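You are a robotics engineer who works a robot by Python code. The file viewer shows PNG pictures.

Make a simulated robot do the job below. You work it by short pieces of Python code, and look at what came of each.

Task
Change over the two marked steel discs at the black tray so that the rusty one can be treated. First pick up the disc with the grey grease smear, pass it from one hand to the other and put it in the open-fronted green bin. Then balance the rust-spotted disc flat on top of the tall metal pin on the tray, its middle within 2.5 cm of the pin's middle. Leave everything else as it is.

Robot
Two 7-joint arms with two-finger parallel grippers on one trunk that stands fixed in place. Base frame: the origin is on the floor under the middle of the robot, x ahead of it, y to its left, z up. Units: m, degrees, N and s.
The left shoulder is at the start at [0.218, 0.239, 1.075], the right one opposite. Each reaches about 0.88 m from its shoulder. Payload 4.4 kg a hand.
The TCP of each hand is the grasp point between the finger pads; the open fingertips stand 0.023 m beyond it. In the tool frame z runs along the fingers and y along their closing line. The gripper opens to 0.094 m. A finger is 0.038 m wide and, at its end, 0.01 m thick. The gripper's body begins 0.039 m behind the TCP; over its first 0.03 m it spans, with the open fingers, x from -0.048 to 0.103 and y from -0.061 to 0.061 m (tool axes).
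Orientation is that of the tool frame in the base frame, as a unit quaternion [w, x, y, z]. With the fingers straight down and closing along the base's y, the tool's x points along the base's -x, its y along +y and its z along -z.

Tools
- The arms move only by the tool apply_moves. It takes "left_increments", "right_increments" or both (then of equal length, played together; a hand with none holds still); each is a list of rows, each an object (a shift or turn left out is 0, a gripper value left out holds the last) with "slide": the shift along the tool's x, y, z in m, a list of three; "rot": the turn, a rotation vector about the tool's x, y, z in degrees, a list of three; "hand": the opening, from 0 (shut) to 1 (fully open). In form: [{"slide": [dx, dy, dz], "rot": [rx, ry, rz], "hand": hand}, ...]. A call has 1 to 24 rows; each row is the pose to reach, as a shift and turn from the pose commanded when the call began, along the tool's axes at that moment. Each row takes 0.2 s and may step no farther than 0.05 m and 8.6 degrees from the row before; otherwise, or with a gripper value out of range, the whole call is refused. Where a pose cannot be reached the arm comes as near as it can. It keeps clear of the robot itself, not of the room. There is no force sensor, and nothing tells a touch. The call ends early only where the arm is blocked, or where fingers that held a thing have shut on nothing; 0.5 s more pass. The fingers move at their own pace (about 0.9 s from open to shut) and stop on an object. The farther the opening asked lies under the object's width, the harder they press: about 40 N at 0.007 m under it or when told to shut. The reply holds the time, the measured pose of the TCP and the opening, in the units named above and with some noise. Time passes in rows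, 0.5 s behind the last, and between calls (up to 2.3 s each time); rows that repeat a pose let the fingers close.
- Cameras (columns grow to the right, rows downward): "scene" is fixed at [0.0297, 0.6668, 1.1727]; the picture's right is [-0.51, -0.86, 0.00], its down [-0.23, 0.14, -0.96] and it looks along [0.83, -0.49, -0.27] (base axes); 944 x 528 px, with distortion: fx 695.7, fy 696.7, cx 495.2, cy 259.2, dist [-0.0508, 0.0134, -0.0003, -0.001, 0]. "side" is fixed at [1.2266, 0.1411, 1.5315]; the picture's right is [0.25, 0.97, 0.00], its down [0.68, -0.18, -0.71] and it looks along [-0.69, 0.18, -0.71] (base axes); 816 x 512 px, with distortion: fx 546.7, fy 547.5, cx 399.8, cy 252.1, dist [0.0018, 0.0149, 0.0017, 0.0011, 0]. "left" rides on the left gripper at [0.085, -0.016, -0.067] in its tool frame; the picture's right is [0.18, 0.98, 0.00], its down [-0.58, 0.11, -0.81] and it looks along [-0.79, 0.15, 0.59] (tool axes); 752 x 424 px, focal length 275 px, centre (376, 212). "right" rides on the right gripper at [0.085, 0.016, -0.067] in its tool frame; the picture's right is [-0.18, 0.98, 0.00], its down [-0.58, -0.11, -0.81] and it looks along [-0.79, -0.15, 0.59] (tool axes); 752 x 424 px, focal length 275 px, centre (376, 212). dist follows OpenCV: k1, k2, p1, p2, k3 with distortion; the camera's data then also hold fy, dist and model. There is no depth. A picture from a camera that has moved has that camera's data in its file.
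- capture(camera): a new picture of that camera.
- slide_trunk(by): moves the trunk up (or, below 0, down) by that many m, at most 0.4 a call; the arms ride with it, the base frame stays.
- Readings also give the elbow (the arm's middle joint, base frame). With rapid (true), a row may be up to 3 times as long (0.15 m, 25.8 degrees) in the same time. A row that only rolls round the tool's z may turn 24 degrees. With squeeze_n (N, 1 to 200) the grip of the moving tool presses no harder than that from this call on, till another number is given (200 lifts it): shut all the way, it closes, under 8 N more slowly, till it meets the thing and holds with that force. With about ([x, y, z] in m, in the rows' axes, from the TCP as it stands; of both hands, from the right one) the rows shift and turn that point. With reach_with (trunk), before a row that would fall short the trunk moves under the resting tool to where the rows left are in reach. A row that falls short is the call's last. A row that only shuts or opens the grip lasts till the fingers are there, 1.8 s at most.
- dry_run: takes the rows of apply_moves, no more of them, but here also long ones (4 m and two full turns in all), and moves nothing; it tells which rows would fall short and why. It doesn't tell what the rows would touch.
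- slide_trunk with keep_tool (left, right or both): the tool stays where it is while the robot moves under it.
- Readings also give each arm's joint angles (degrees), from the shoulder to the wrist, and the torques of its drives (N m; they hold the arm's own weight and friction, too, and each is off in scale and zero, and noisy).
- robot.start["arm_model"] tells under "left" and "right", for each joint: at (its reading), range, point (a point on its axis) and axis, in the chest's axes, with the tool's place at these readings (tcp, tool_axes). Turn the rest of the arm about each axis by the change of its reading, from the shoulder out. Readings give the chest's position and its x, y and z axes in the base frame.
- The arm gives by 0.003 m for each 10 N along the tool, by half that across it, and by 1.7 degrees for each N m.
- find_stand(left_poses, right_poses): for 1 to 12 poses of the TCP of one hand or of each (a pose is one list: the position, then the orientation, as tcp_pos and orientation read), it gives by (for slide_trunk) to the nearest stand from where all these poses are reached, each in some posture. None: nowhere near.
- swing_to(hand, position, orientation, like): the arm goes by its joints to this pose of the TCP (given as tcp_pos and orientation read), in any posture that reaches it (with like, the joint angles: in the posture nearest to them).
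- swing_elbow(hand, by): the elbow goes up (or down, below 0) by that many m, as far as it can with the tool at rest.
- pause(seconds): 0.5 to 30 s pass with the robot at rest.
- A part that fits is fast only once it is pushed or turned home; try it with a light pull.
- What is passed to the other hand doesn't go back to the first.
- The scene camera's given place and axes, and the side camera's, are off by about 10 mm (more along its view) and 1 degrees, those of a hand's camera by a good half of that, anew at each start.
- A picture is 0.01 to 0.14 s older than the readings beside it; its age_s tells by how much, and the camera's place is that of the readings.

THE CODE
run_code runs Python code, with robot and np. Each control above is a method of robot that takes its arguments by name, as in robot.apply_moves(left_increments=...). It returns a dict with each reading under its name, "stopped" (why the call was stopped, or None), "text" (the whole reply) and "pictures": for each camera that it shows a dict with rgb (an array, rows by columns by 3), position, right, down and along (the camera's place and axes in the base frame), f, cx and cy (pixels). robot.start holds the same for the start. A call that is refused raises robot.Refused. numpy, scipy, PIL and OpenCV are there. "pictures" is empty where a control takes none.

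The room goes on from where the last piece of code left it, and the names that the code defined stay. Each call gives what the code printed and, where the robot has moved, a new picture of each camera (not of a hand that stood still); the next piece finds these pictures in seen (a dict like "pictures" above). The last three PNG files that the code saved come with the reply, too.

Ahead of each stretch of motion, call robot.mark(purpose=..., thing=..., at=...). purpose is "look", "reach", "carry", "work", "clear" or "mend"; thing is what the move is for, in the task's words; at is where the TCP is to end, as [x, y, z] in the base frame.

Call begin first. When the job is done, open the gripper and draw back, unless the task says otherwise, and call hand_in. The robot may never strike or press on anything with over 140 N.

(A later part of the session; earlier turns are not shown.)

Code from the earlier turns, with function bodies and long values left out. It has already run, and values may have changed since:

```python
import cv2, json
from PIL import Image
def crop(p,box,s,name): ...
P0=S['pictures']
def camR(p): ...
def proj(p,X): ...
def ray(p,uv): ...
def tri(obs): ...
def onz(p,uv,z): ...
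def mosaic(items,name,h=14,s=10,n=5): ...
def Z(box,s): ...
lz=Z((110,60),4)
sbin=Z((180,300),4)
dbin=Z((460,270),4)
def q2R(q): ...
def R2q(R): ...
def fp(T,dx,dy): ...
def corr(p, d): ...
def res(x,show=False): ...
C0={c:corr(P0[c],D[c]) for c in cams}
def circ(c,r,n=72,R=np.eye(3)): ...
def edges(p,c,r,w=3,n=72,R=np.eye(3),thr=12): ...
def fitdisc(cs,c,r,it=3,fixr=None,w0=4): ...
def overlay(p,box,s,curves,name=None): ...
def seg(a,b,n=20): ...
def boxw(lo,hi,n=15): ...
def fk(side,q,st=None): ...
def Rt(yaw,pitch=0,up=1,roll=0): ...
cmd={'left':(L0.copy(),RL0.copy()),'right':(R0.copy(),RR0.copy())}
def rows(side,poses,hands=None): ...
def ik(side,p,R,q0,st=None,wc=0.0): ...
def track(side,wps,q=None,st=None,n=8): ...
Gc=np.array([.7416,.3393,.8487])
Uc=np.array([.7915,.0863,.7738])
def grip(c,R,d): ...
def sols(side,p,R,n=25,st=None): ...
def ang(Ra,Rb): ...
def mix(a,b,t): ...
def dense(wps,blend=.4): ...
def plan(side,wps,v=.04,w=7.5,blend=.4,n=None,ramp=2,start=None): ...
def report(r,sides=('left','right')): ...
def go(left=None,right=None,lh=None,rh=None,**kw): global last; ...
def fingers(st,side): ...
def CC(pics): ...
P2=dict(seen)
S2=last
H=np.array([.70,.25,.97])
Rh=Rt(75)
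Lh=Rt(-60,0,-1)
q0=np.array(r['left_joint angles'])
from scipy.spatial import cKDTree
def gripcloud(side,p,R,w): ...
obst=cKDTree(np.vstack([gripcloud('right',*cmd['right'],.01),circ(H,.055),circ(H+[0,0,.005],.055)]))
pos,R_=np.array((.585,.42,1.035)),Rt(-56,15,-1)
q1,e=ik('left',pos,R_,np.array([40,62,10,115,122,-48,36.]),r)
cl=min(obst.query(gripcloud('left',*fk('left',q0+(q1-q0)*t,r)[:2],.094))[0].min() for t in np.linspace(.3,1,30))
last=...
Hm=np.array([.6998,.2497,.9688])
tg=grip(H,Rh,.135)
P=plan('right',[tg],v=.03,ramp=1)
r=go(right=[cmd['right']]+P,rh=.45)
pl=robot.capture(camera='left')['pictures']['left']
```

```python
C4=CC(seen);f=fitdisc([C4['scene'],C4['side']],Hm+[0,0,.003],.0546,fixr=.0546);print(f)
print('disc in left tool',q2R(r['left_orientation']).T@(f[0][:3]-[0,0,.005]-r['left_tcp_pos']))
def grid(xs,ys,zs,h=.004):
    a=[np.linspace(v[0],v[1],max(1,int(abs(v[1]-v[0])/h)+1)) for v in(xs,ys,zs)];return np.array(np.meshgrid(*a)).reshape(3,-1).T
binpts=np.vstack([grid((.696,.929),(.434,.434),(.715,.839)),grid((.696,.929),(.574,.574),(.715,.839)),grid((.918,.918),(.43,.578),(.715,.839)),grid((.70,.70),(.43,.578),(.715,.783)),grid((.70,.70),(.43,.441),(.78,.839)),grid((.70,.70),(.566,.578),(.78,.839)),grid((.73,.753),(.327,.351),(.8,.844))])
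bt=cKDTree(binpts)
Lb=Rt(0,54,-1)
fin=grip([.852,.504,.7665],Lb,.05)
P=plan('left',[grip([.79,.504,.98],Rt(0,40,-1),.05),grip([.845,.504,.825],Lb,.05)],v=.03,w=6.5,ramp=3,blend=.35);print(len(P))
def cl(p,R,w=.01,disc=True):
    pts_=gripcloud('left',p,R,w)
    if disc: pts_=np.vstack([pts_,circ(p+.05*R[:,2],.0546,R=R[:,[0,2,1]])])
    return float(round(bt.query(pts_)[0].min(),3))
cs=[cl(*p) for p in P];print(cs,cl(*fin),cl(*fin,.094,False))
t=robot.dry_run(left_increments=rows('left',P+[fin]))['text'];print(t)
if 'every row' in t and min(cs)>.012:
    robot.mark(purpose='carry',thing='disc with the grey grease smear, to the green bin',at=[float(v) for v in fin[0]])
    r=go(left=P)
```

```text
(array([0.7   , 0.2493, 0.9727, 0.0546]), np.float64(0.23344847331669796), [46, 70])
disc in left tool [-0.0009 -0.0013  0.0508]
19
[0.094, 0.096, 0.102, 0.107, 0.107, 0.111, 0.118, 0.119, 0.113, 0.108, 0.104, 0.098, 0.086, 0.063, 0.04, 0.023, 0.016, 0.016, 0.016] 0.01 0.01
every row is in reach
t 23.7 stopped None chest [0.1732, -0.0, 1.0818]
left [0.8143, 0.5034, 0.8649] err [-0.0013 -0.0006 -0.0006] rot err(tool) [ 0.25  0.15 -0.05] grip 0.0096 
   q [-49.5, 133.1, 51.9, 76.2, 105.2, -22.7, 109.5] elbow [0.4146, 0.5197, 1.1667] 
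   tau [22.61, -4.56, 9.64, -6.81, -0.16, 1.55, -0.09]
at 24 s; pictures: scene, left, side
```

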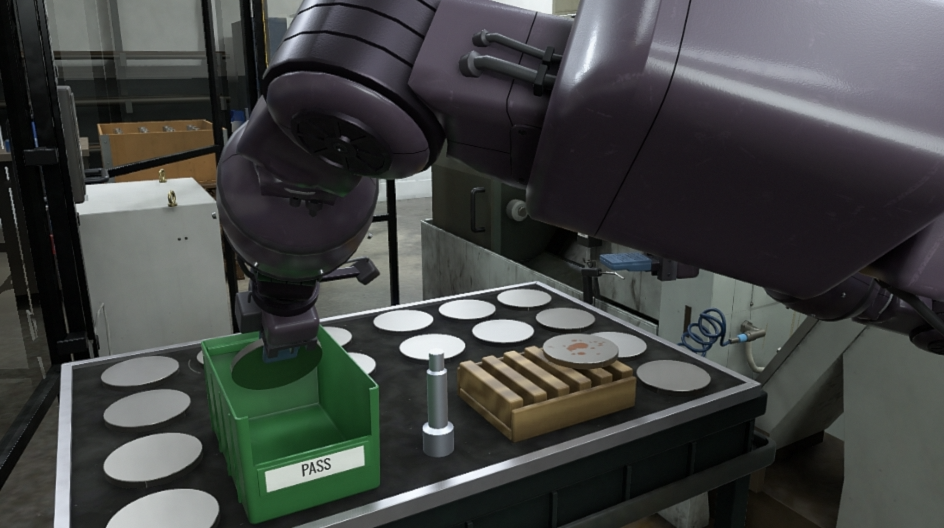

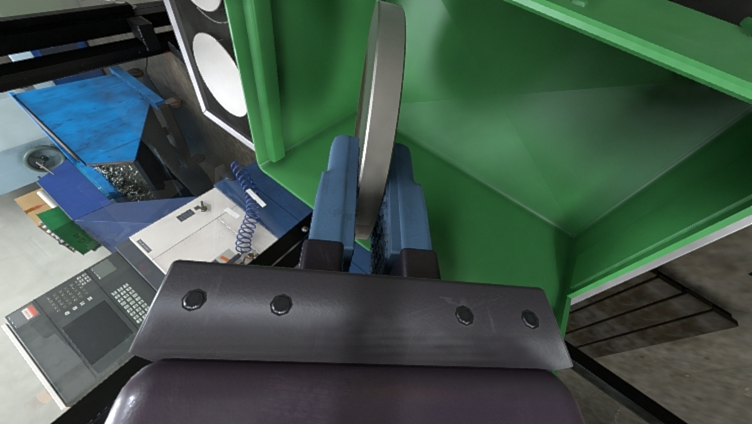

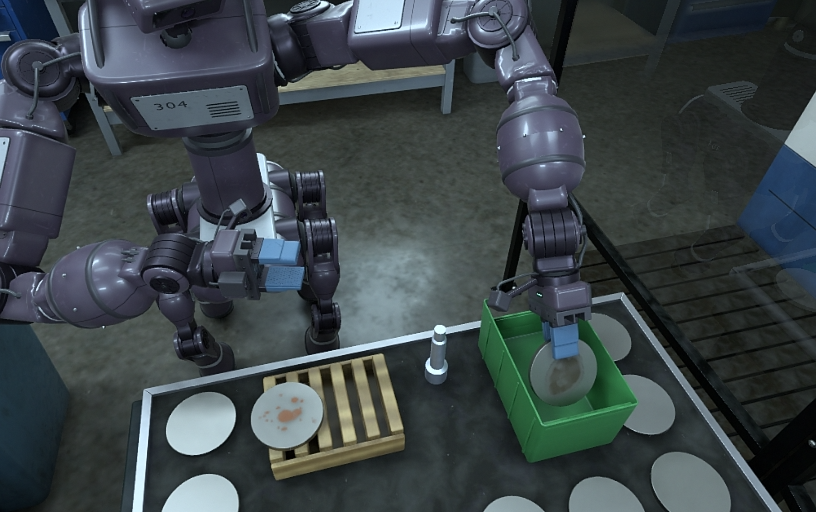

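```python
C5=CC(seen);S5=last
print(tri([(C0['side'],dbin(358,240)),(C5['left'],(573,236))]))
print(tri([(C0['scene'],sbin(555,413)),(C0['left'],lz(912,501))]))
gc=gripcloud('left',np.array(r['left_tcp_pos']),q2R(r['left_orientation']),.01)
bb=[boxw([.70,.434,.718],[.925,.574,.839],30)]
overlay(C5['scene'],(190,230,430,480),4,[gc]+bb,'a.png');overlay(C5['side'],(460,250,660,470),5,[gc]+bb,'b.png');
print(robot.dry_run(left_increments=rows('left',[fin,(fin[0]+[-.035,0,0],Lb),(fin[0]+[-.08,0,.12],Lb),(fin[0]+[-.2,0.03,.2],Lb)]))['text'])
```

```text
(array([0.6895, 0.5842, 0.6981]), [array([ 0. , -0.1]), array([-0. , -0.3])])
(array([0.9259, 0.437 , 0.7199]), [array([-0.3, -0.2]), array([-0.1, -0.1])])
every row is in reach
at 24 s; pictures: scene, side, a.png, b.png
```

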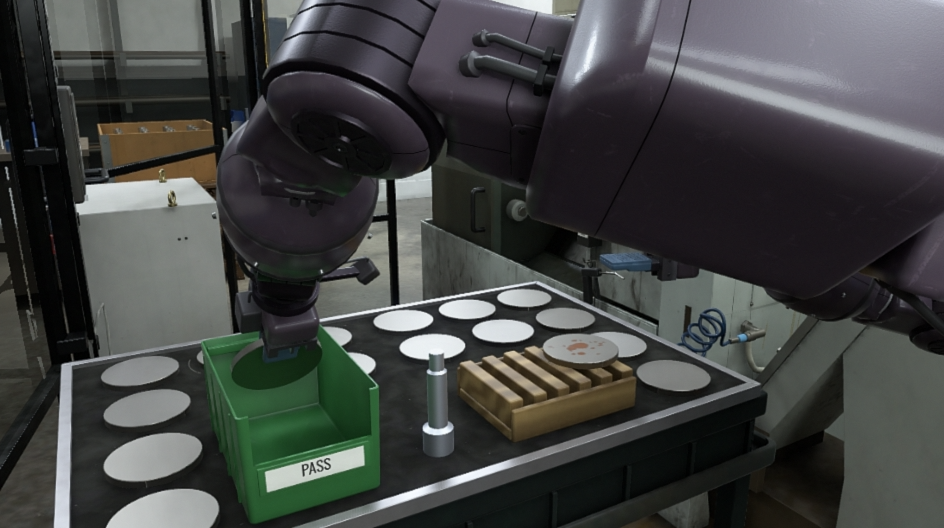

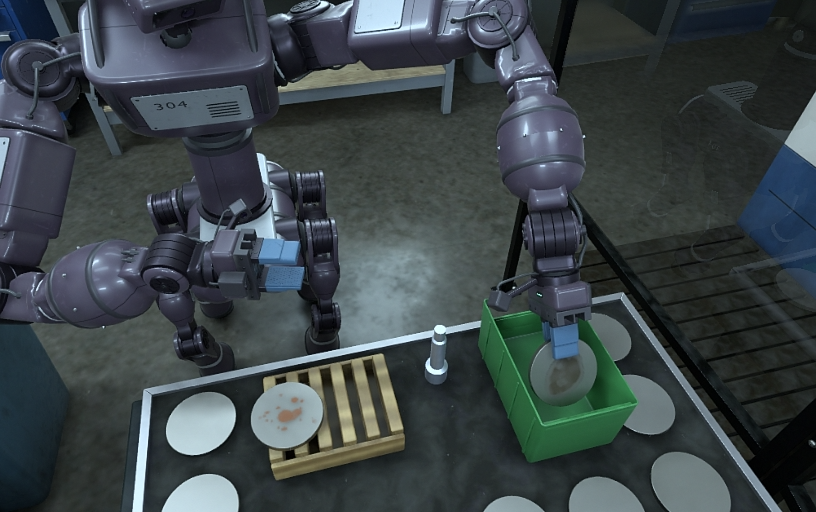

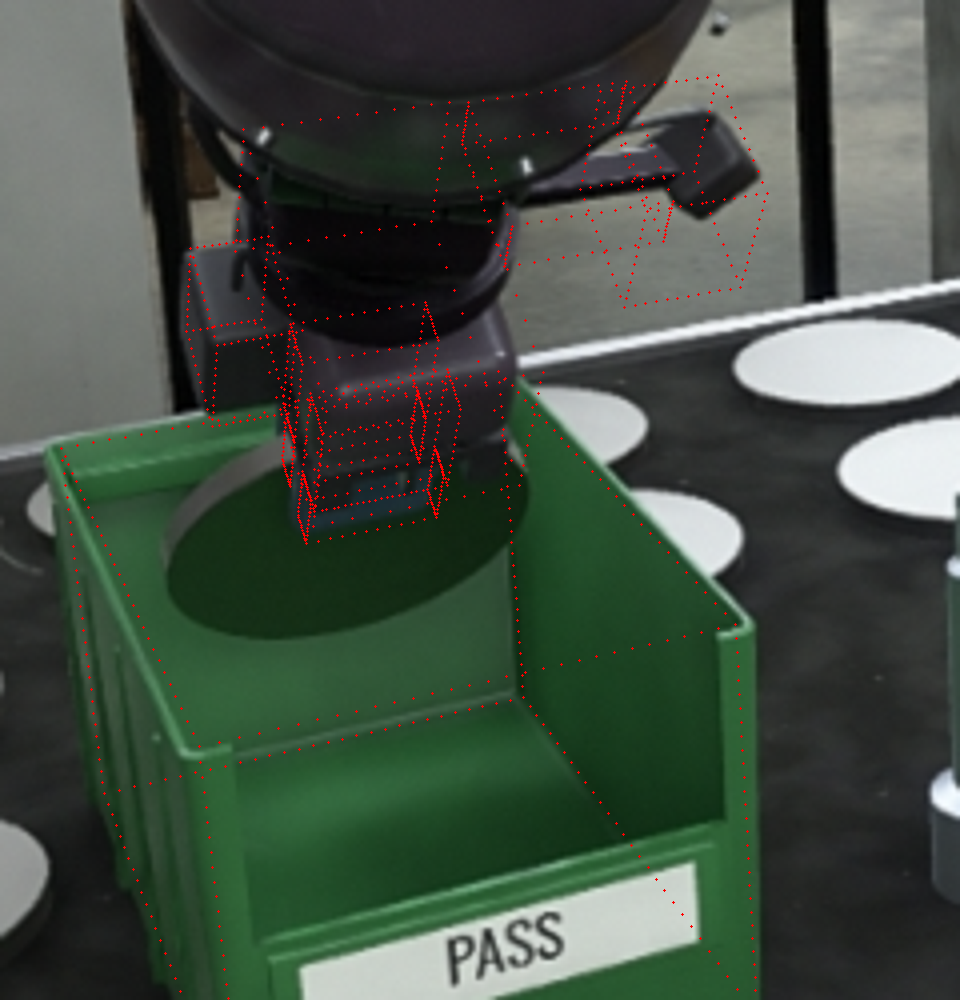

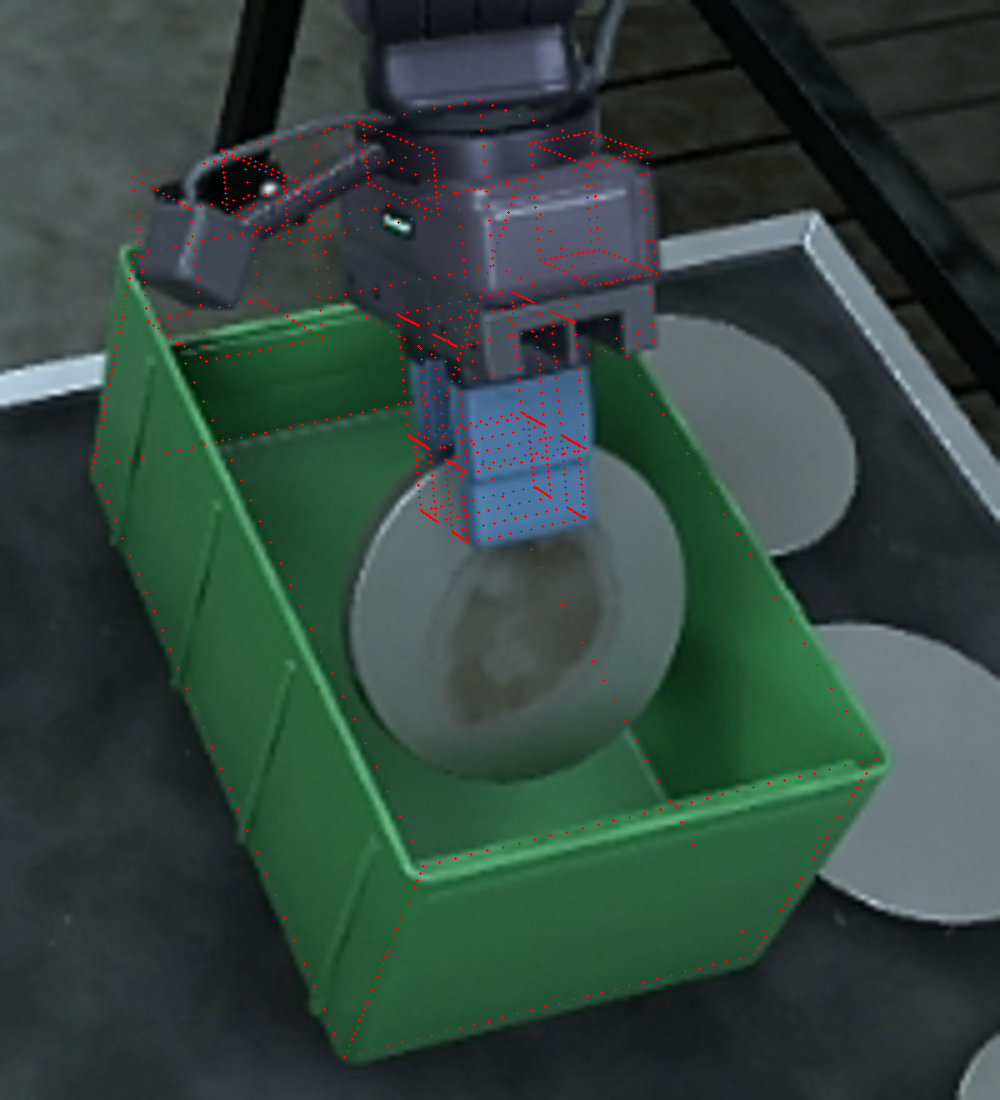

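```python
Lb=Rt(0,48,-1);fin=grip([.853,.5042,.7645],Lb,.05)
P=plan('left',[fin],v=.018,ramp=2);print(len(P))
robot.mark(purpose='carry',thing='disc with the grey grease smear, to the green bin',at=[float(v) for v in fin[0]])
r=go(left=P)
if not r['stopped'] and np.linalg.norm(np.array(r['left_tcp_pos'])-fin[0])<.005:
    robot.mark(purpose='clear',thing='disc with the grey grease smear',at=[.60,.52,.99])
    r=go(left=[fin],lh=1)
```

```text
6
t 26.3 stopped None chest [0.1729, -0.0, 1.0818]
left [0.8199, 0.5045, 0.8021] err [0.0004 0.0003 0.0004] rot err(tool) [-0.34  0.08 -0.03] grip 0.0096 
   q [-54.0, 139.5, 43.3, 73.4, 94.5, -5.7, 125.7] elbow [0.4438, 0.5013, 1.1451] 
   tau [23.49, -6.44, 7.52, -7.6, -0.06, 1.54, -0.04]
t 28.1 stopped None chest [0.1725, -0.0002, 1.0819]
left [0.8211, 0.506, 0.8031] err [0.0016 0.0018 0.0014] rot err(tool) [-0.05  0.06  0.15] grip 0.094 
   q [-54.7, 139.5, 44.1, 72.8, 95.7, -6.0, 124.0] elbow [0.4448, 0.5005, 1.1429] 
   tau [21.22, -5.98, 6.77, -6.69, 0.03, 0.96, -0.13]
at 28 s; pictures: scene, left, side
```

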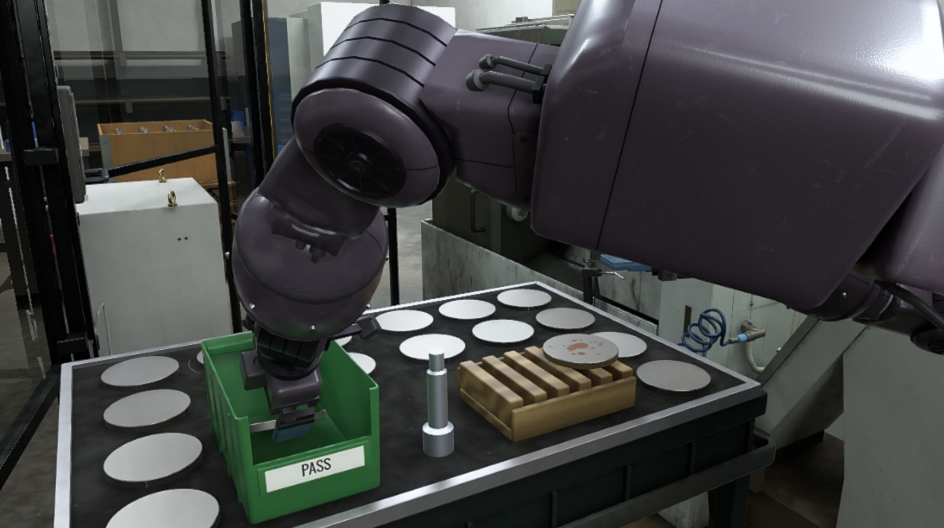

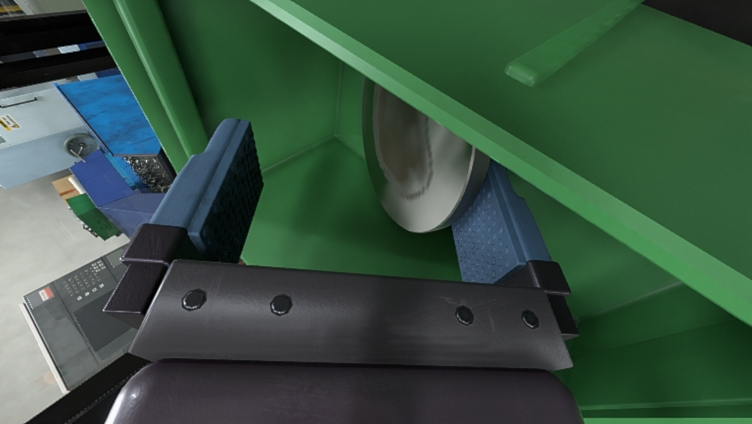

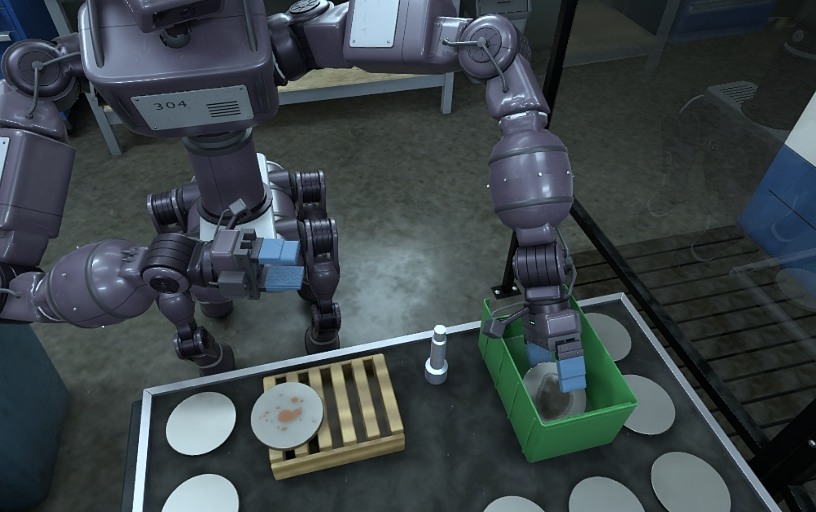

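```python
a=(fin[0]+[-.032,0,0],Lb)
Pa=[(fin[0]+[-dx,0,0],Lb) for dx in(.005,.012,.019,.026,.032)]
end=(np.array([.75,.55,.96]),Rt(0,56,-1))
Pb=plan('left',[(a[0]+[-.012,0,.115],Rt(0,54,-1)),end],v=.03,start=a,blend=.25)
P=Pa+Pb;cs=[cl(*p,.094,False) for p in P];print(cs)
t=robot.dry_run(left_increments=rows('left',P))['text'];print(t)
if 'every row' in t:
    robot.mark(purpose='clear',thing='disc with the grey grease smear',at=[float(v) for v in end[0]])
    r=go(left=P)
```

```text
[0.001, 0.002, 0.002, 0.001, 0.002, 0.009, 0.026, 0.042, 0.05, 0.051, 0.054, 0.058, 0.065, 0.07]
every row is in reach
t 31.9 stopped None chest [0.1733, -0.0006, 1.0828]
left [0.7507, 0.5501, 0.9588] err [ 0.0007  0.0001 -0.0012] rot err(tool) [ 0.05 -0.11  0.2 ] grip 0.094 
   q [-27.2, 117.4, 44.1, 86.8, 102.8, -38.5, 103.9] elbow [0.3302, 0.5743, 1.1903] 
   tau [13.11, 6.69, 8.9, -4.2, -0.06, 0.54, -0.09]
at 32 s; pictures: scene, left, side
```

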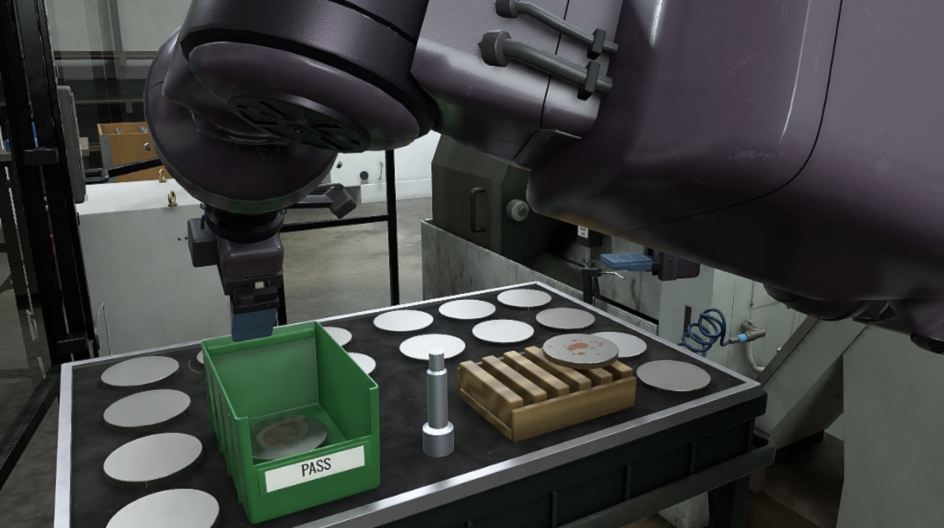

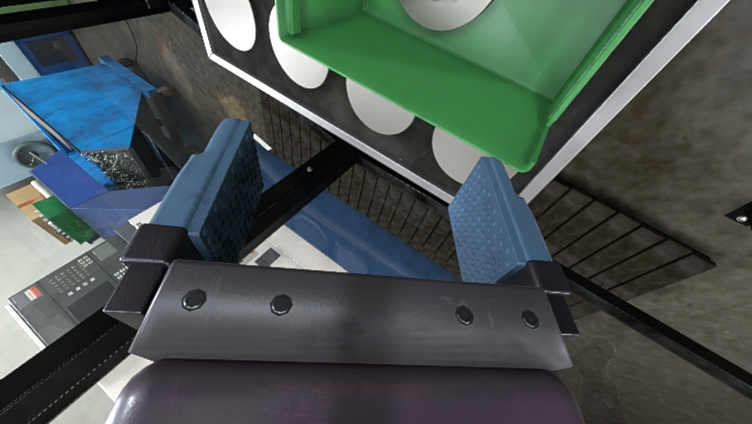

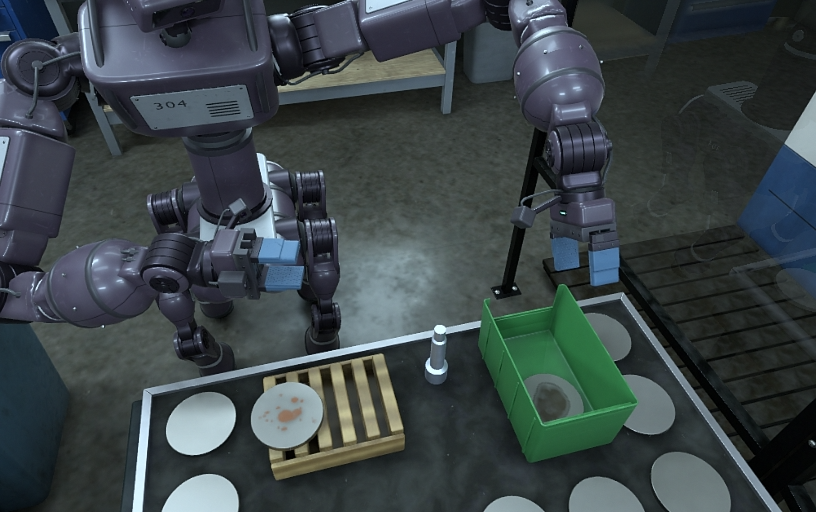

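```python
P6=dict(seen);C6=CC(P6)
def shift(a,b,box):
    f=lambda p:p['rgb'][box[1]:box[3],box[0]:box[2]].astype(np.float32).mean(2)
    w=cv2.createHanningWindow((box[2]-box[0],box[3]-box[1]),cv2.CV_32F);return np.round(cv2.phaseCorrelate(f(a),f(b),w)[0],2)
print('bin shift px',shift(P0['scene'],P6['scene'],(240,455,392,527)),shift(P0['side'],P6['side'],(590,370,654,450)))
print(fitdisc([C6['scene'],C6['side']],[.7915,.0863,.779],.0546,fixr=.0546))
Ru=Rt(90,6);tu=(np.array([.7915,.0285,.786]),Ru)
sols('right',*tu,n=30,st=r)
J=fk('right',S2['right_joint angles'],S2)[2];ax=(J[4]-J[5]);print(np.linalg.norm(ax));ax/=np.linalg.norm(ax)
B=np.linalg.svd(ax[None])[2][[1,2,0]].T
C2=CC(P2);cur=[circ(J[5]+ax*s_,rr,R=B) for s_,rr in((0,.04),(.08,.05),(.12,.06),(.16,.06),(.2,.05))]
overlay(C2['scene'],(480,270,944,460),3,cur,'a.png');overlay(C2['side'],(90,220,420,380),4,cur,'b.png');
```

```text
bin shift px [-0.02 -0.01] [ 0.07 -0.01]
(array([0.7914, 0.0865, 0.7786, 0.0546]), np.float64(0.2974817051399351), [57, 72])
[ 70.   8.   1.  64.  88. -77.  10.] [ 0.46 -0.22  0.78] margin 31
[ 72.  -2.  20.  64.  71. -88.   8.] [ 0.45 -0.16  0.79] margin 20
[ 71.  18. -15.  64. 105. -66.   9.] [ 0.47 -0.27  0.8 ] margin 41
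[ 74.  25. -27.  64. 118. -59.   6.] [ 0.49 -0.3   0.82] margin 46
[ 100.   41.  -90.   65. -164.  -45.  -34.] [ 0.57 -0.34  0.97] margin 0
[ 100.   41.  -90.   65. -164.  -45.  -34.] [ 0.57 -0.34  0.97] margin 0
[ 100.   41.  -90.   65. -164.  -45.  -34.] [ 0.57 -0.34  0.97] margin 0
[ 100.   41.  -90.   65. -164.  -45.  -34.] [ 0.57 -0.34  0.97] margin 0
[ 117.  -15.  127.   64.  -20. -110.  -37.] [ 0.52 -0.02  0.98] margin 5
[  70.    9.    1.   64.  -91.   76. -170.] [ 0.46 -0.22  0.78] margin 2
[  72.   -2.   19.   64. -109.   88. -172.] [ 0.45 -0.16  0.79] margin 0
[  72.   20.  -19.   64.  -71.   64. -172.] [ 0.48 -0.28  0.8 ] margin 0
[  72.   20.  -19.   64.  -71.   64. -172.] [ 0.48 -0.28  0.8 ] margin 0
[  72.   20.  -19.   64.  -71.   64. -172.] [ 0.48 -0.28  0.8 ] margin 0
[  72.   20.  -19.   64.  -71.   64. -172.] [ 0.48 -0.28  0.8 ] margin 0
[  72.   20.  -19.   64.  -71.   64. -172.] [ 0.48 -0.28  0.8 ] margin 0
[ 91.  40. -72.  64.  -7.  45. 159.] [ 0.55 -0.35  0.92] margin 12
[ 95.  41. -80.  65.   3.  44. 153.] [ 0.55 -0.34  0.94] margin 18
[ 99.  41. -89.  65.  15.  45. 146.] [ 0.56 -0.34  0.97] margin 25
[115. -17. 123.  64. 164. 110. 146.] [ 0.51 -0.02  0.97] margin 0
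[102.  41. -95.  65.  22.  46. 143.] [ 0.57 -0.33  0.98] margin 29
[124.  -8. 147.  64. 141. 105. 134.] [ 0.54 -0.05  1.03] margin 0
[124.  -8. 147.  64. 141. 105. 134.] [ 0.54 -0.05  1.03] margin 0
[ 122.   31. -139.   64.   70.   63.  123.] [ 0.6  -0.25  1.07] margin 8
0.23498749695111468
at 32 s; pictures: a.png, b.png
```

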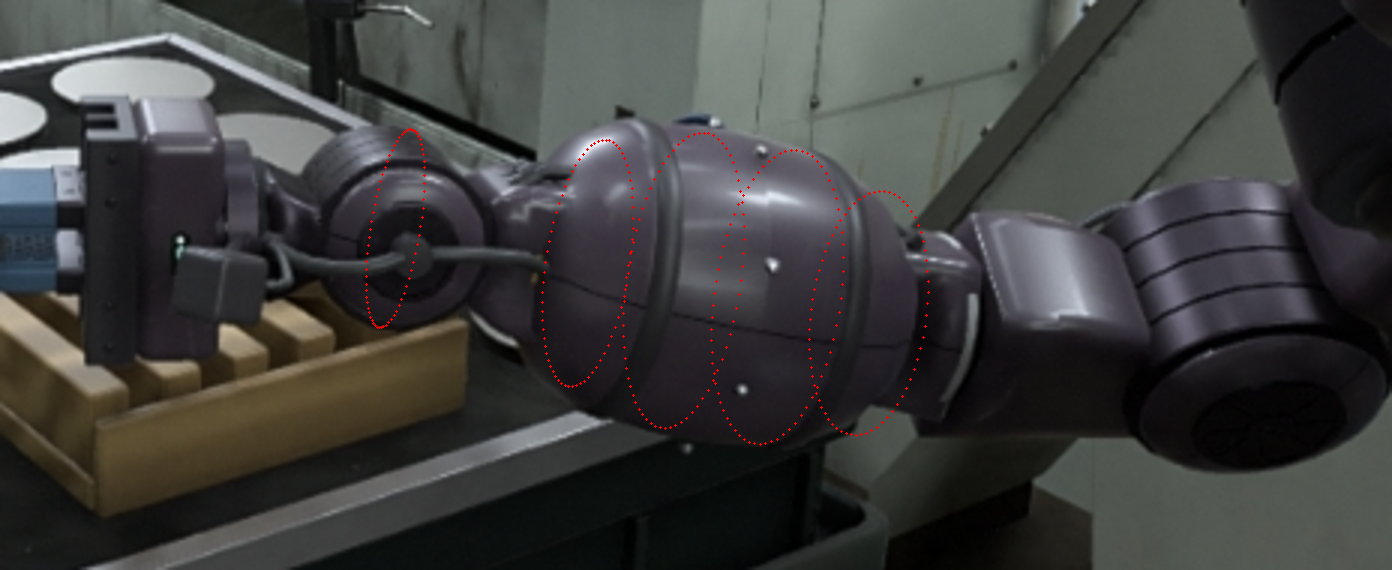

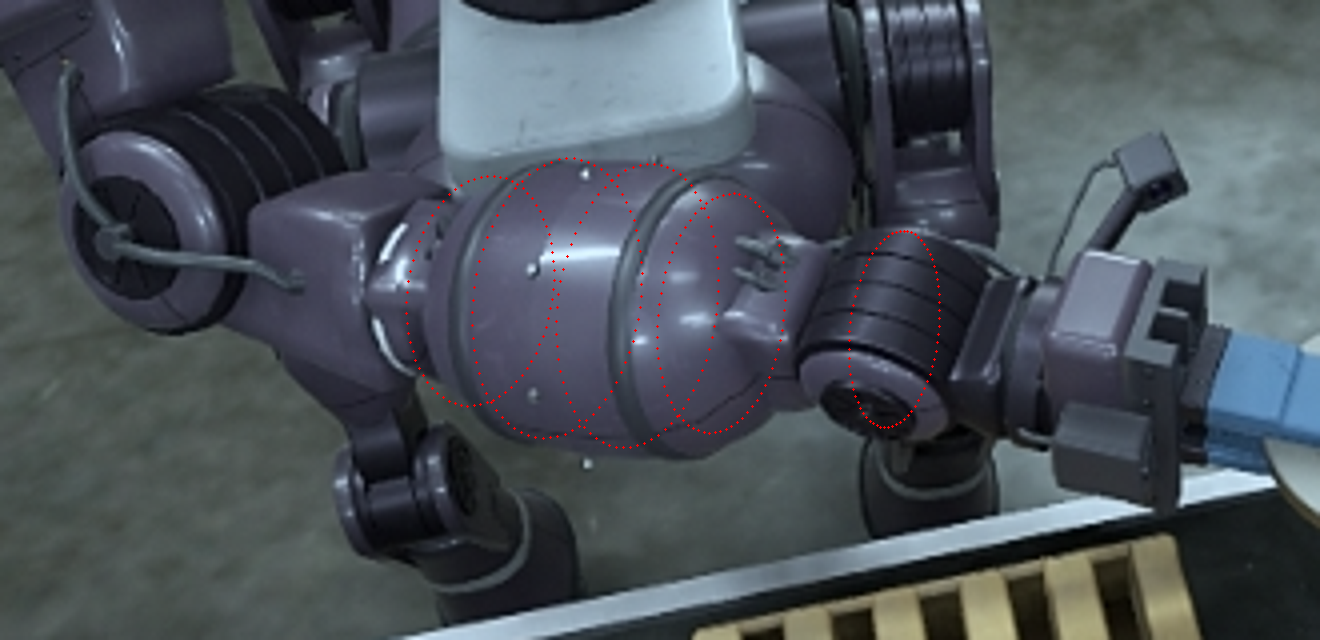

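```python
def armclear(q,st):
    J=fk('right',q,st)[2];ax=J[4]-J[5];ax/=np.linalg.norm(ax);o=[]
    for s_,rr in((0,.052),(.07,.05),(.09,.066),(.12,.066),(.15,.064),(.18,.055)):
        p=J[5]+ax*s_;o.append(np.linalg.norm(p-np.clip(p,[.648,-.153,0],[1.27,.76,.724]))-rr)
    return min(o)
for yaw in(90,84,78):
  for pit in(5,8,11):
    Ru=Rt(yaw,pit);p=np.array([.7915,.0285,.774+.1126*np.sin(np.radians(pit))])
    for seed in([70,5,5,66,-95,78,-168],[72,22,-22,66,-70,60,-168]):
        q,e=ik('right',p,Ru,np.array(seed,float),r);print(yaw,pit,q.round(),round(e,1),fk('right',q,r)[2][3].round(3),'clear %.3f'%armclear(q,r))
```

```text
90 5 [  70.    6.    5.   63.  -94.   79. -171.] 0.0 [ 0.452 -0.203  0.783] clear -0.009
90 5 [  71.   16.  -12.   63.  -77.   68. -172.] 0.0 [ 0.467 -0.257  0.794] clear 0.001
90 8 [  70.    7.    4.   65.  -97.   79. -168.] 0.0 [ 0.454 -0.207  0.784] clear -0.000
90 8 [  73.   22.  -22.   65.  -70.   62. -170.] 0.0 [ 0.481 -0.287  0.811] clear 0.018
90 11 [  71.    8.    3.   67.  -99.   79. -165.] 0.0 [ 0.456 -0.211  0.786] clear 0.009
90 11 [  73.   24.  -24.   67.  -72.   61. -167.] 0.0 [ 0.485 -0.294  0.817] clear 0.030
84 5 [  67.    5.    6.   68.  -97.   74. -168.] 0.0 [ 0.436 -0.201  0.771] clear -0.012
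84 5 [  69.   21.  -21.   68.  -71.   56. -170.] 0.0 [ 0.464 -0.287  0.795] clear 0.004
84 8 [  68.    6.    4.   70. -100.   74. -165.] 0.0 [ 0.438 -0.205  0.772] clear -0.003
84 8 [  70.   23.  -22.   70.  -73.   55. -166.] 0.0 [ 0.469 -0.295  0.801] clear 0.016
84 11 [  68.    6.    3.   71. -102.   74. -162.] 0.0 [ 0.441 -0.209  0.774] clear 0.005
84 11 [  71.   24.  -24.   71.  -76.   54. -162.] 0.0 [ 0.474 -0.302  0.807] clear 0.028
78 5 [  65.    3.    6.   72. -101.   69. -166.] 0.0 [ 0.42  -0.196  0.76 ] clear -0.016
78 5 [  67.   21.  -21.   72.  -74.   49. -167.] 0.0 [ 0.452 -0.292  0.785] clear 0.001
78 8 [  65.    4.    5.   74. -104.   69. -162.] 0.0 [ 0.422 -0.2    0.762] clear -0.006
78 8 [  68.   23.  -23.   74.  -77.   48. -162.] 0.0 [ 0.458 -0.301  0.792] clear 0.013
78 11 [  66.    5.    4.   75. -107.   69. -159.] 0.0 [ 0.426 -0.204  0.764] clear 0.004
78 11 [  69.   25.  -24.   76.  -80.   48. -157.] 0.0 [ 0.464 -0.308  0.799] clear 0.026
at 32 s; pictures: none, as the robot has not moved
```

```python
Ru=Rt(90,12);tu=(np.array([.7915,.0340,.798]),Ru)
pre=(np.array([.7915,-.002,.801]),Ru)
P=plan('right',[(np.array([.785,-.03,.835]),Ru),pre],v=.033,blend=.45,ramp=3);print(len(P))
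ob=cKDTree(np.vstack([grid((.705,.858),(.054,.253),(.769,.769)),grid((.705,.858),(.054,.054),(.715,.769)),circ(Uc+[0,0,.005],.055),circ(Uc-[0,0,.005],.055),grid((.65,.95),(-.15,.054),(.724,.724))]))
cs=[float(round(ob.query(gripcloud('right',*p,.072))[0].min(),3)) for p in P+[tu]];print(cs)
Rp=Rt(66)
t=robot.dry_run(right_increments=rows('right',P+[tu,(tu[0]+[0,0,.08],Ru),grip(Gc,Rp,.058)]))['text'];print(t)
if 'every row' in t and min(cs[:-1])>.012:
    robot.mark(purpose='reach',thing='rust-spotted disc',at=[float(v) for v in tu[0]])
    r=go(right=P,rh=list(np.linspace(.45,.77,len(P))));print('forearm clear',armclear(r['right_joint angles'],r))
```

```text
12
[0.146, 0.135, 0.12, 0.1, 0.083, 0.066, 0.048, 0.035, 0.035, 0.032, 0.023, 0.02, 0.005]
every row is in reach
t 35.1 stopped None chest [0.1733, 0.0012, 1.0819]
right [0.7924, -0.0015, 0.8005] err [ 0.0009  0.0005 -0.0005] rot err(tool) [-0.07 -0.07  0.09] grip 0.073 
   q [75.2, 32.9, -33.7, 69.5, -60.4, 56.3, -168.9] elbow [0.4928, -0.3405, 0.8425] 
   tau [27.88, 4.09, 10.86, 6.14, 0.62, 0.13, -0.09]
forearm clear 0.0535932637788354
at 35 s; pictures: scene, right, side
```

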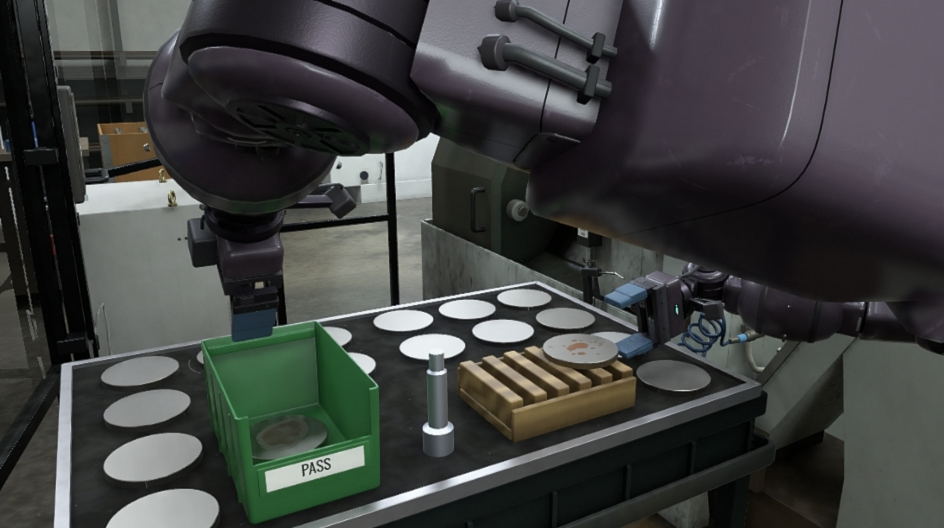

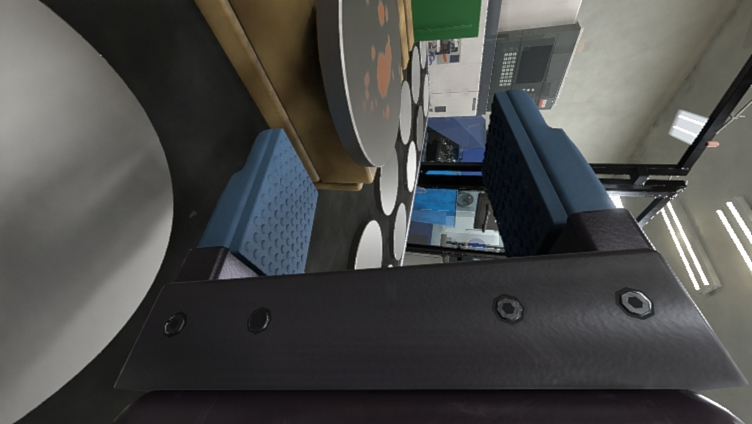

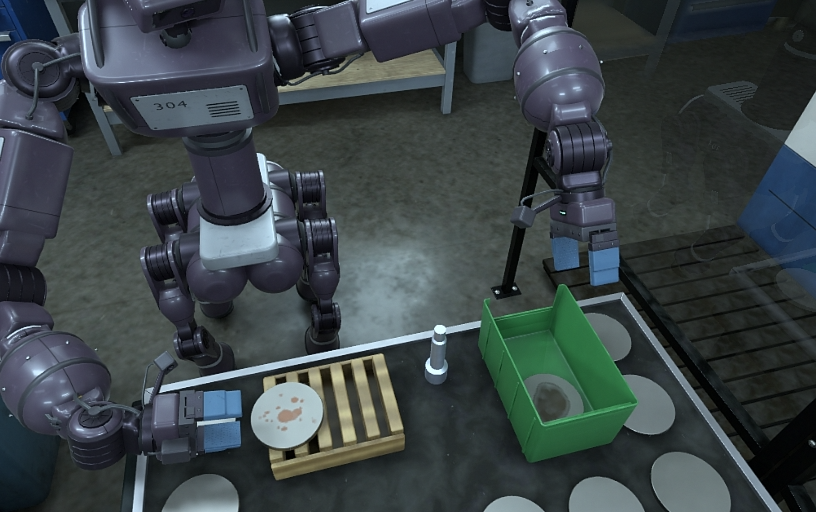

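```python
P7=dict(seen);C7=CC(P7);S7=last
cur=[circ(Uc+[0,0,.005],.0546),circ(Uc-[0,0,.005],.0546),seg([.712,.054,.7688],[.853,.054,.7688],50),seg([.712,.054,.725],[.853,.054,.725],50)]+fingers(S7,'right')
overlay(C7['scene'],(520,260,720,410),6,cur,'a.png');overlay(C7['side'],(170,360,340,480),8,cur,'b.png');overlay(C7['right'],(170,0,620,290),3,cur,'c.png');
```

```text
at 35 s; pictures: a.png, b.png, c.png
```

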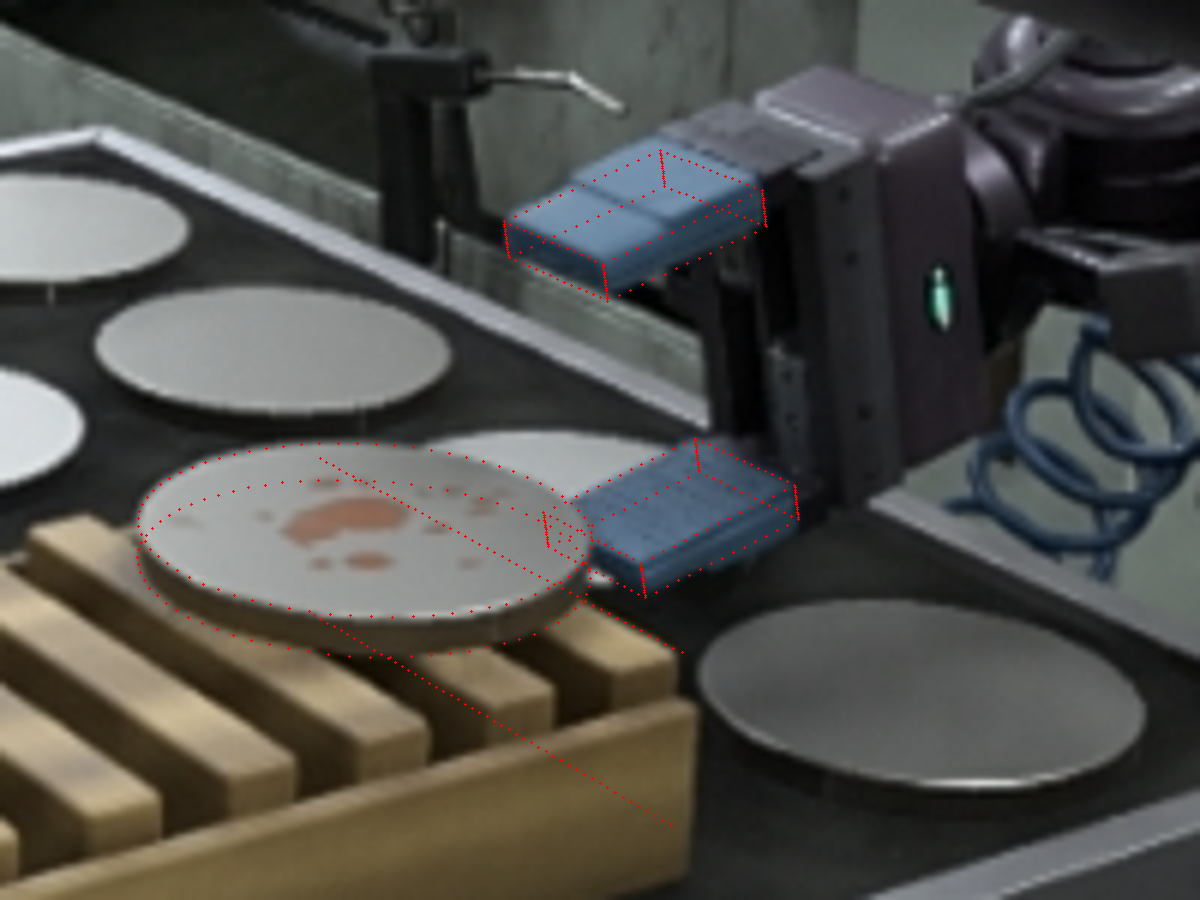

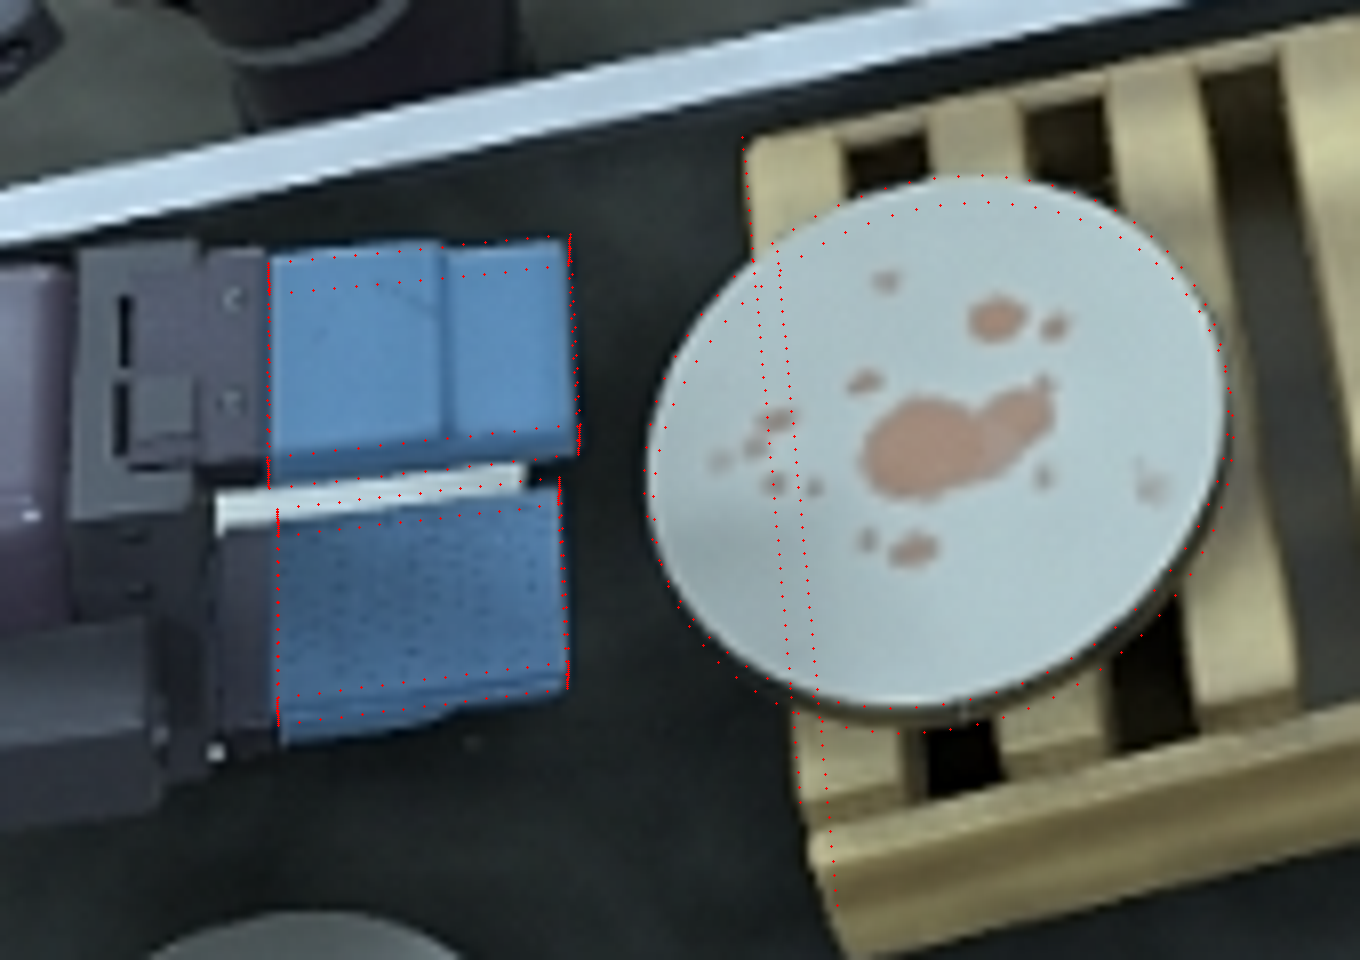

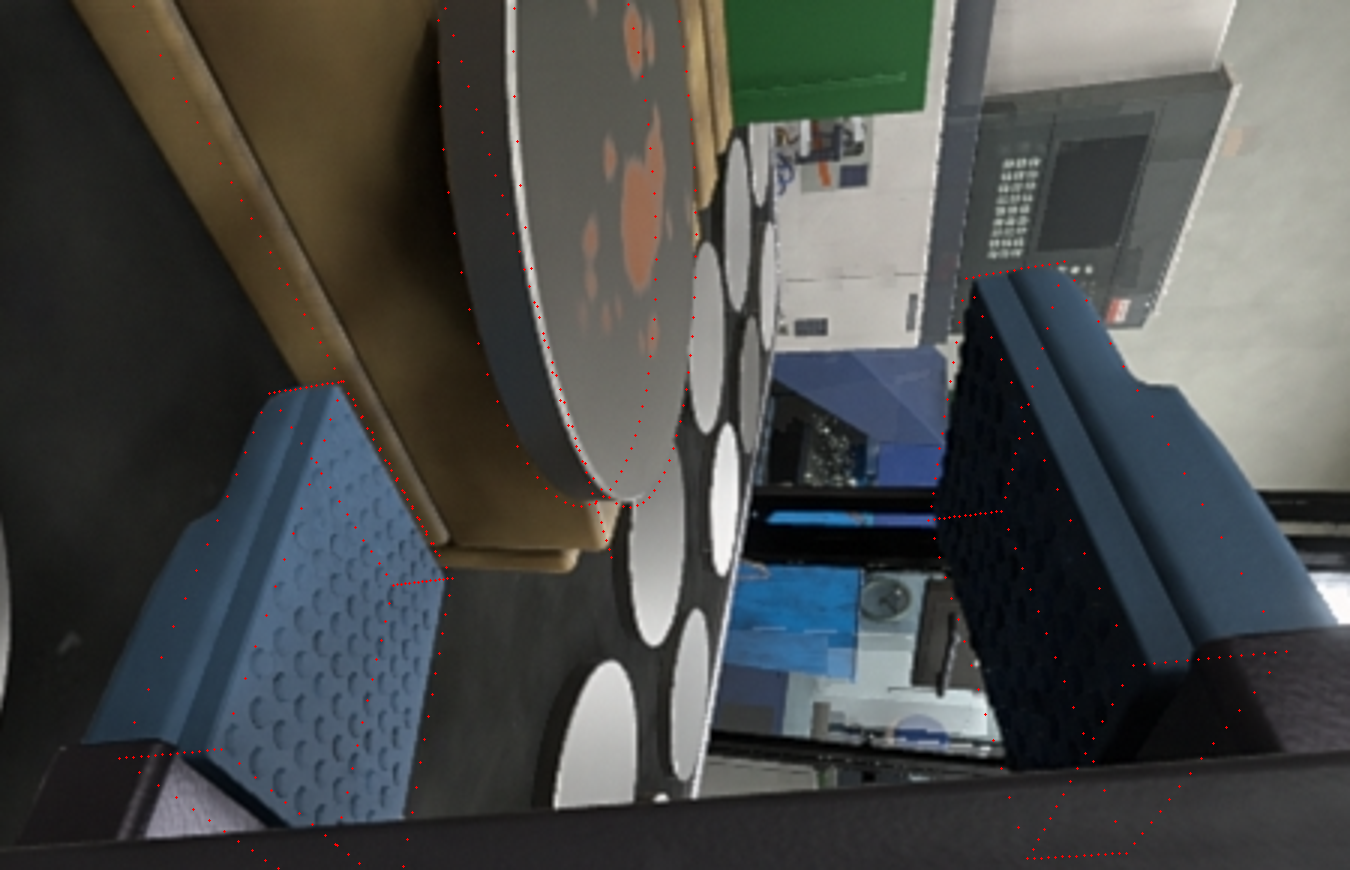

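```python
Ru=Rt(90,10);tu=(np.array([.7908,.0330,.7938]),Ru)
P=plan('right',[tu],v=.016,ramp=2);print(len(P))
t=robot.dry_run(right_increments=rows('right',P))['text'];print(t)
if 'every row' in t:
    robot.mark(purpose='reach',thing='rust-spotted disc',at=[float(v) for v in tu[0]])
    r=go(right=P+[tu],rh=[.77]*len(P)+[0]);print('forearm clear',armclear(r['right_joint angles'],r))
```

```text
5
every row is in reach
t 37.7 stopped None chest [0.1735, 0.0011, 1.0819]
right [0.7901, 0.032, 0.7936] err [-0.0007 -0.001  -0.0002] rot err(tool) [-0.02 -0.07  0.09] grip 0.0098 
   q [76.1, 28.6, -33.9, 66.7, -60.8, 54.7, -170.7] elbow [0.4972, -0.3136, 0.8371] 
   tau [29.83, 1.98, 10.93, 7.67, 0.94, 0.3, -0.18]
forearm clear 0.031666112553470835
at 38 s; pictures: scene, right, side
```

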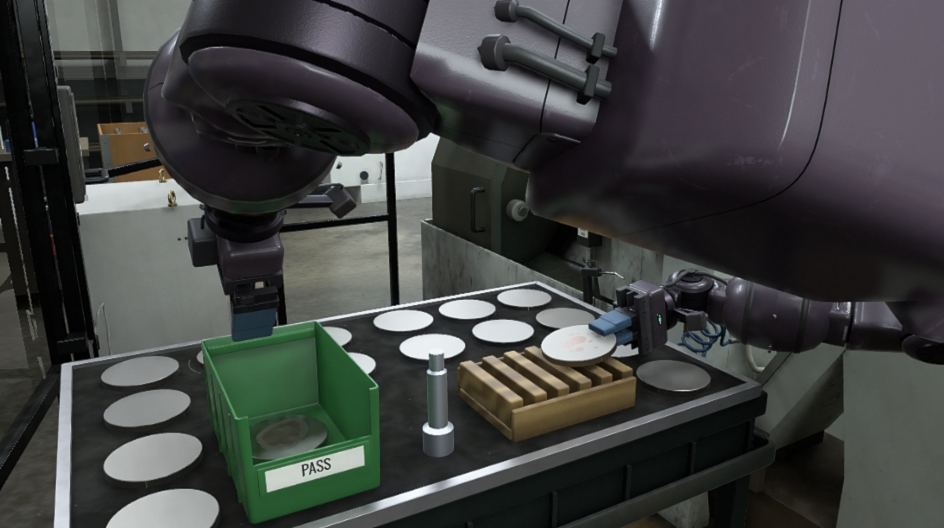

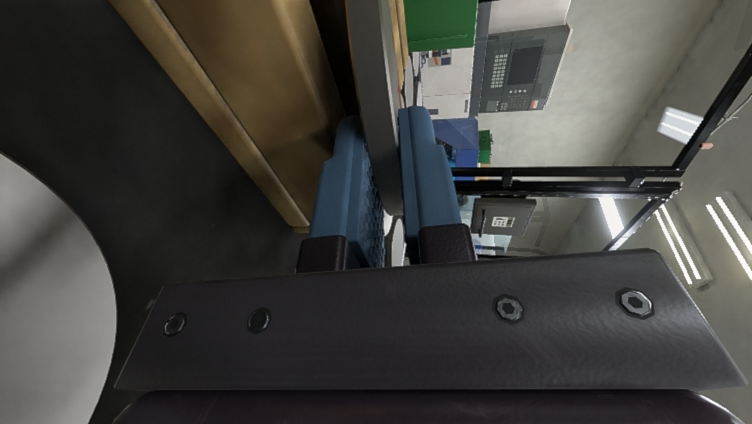

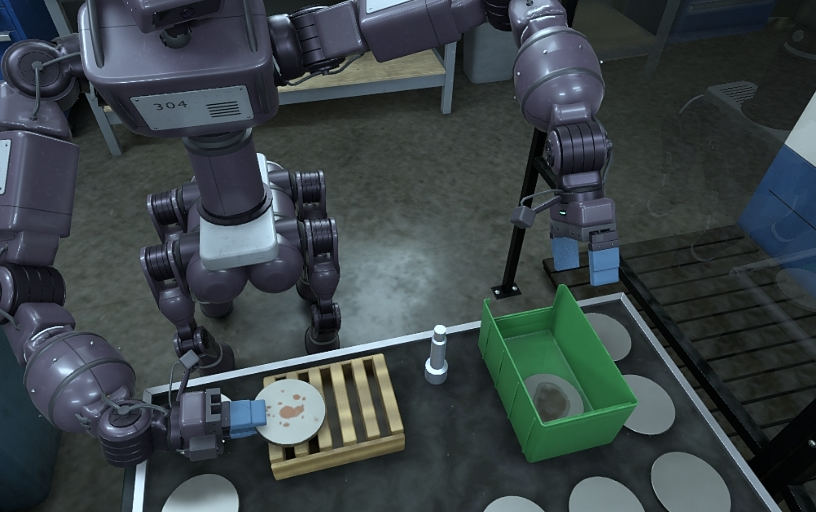

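```python
P8=dict(seen);S8=last
Rp=Rt(62,-.5)
above=grip(Gc+[0,0,.02],Rp,.058)
P=plan('right',[(tu[0]+[0,0.005,.095],Rt(87,4)),grip(Gc+[0,0,.04],Rp,.058),above],v=.025,w=5,ramp=3,blend=.45);print(len(P))
t=robot.dry_run(right_increments=rows('right',P))['text'];print(t)
if 'every row' in t:
    robot.mark(purpose='carry',thing='rust-spotted disc, to the tall metal pin',at=[float(v) for v in grip(Gc,Rp,.058)[0]])
    r=go(right=P);print('forearm clear',armclear(r['right_joint angles'],r))
```

```text
17
every row is in reach
t 42.2 stopped None chest [0.1734, 0.0015, 1.0824]
right [0.7136, 0.2871, 0.8669] err [-0.0008 -0.001  -0.0013] rot err(tool) [ 0.19 -0.15  0.08] grip 0.0099 
   q [74.1, -0.6, -36.0, 75.9, -142.6, 17.0, -103.9] elbow [0.4438, -0.1338, 0.7926] 
   tau [30.46, -6.15, 8.62, 12.21, -0.03, -2.61, -0.09]
forearm clear 0.06272154895830684
at 42 s; pictures: scene, right, side
```

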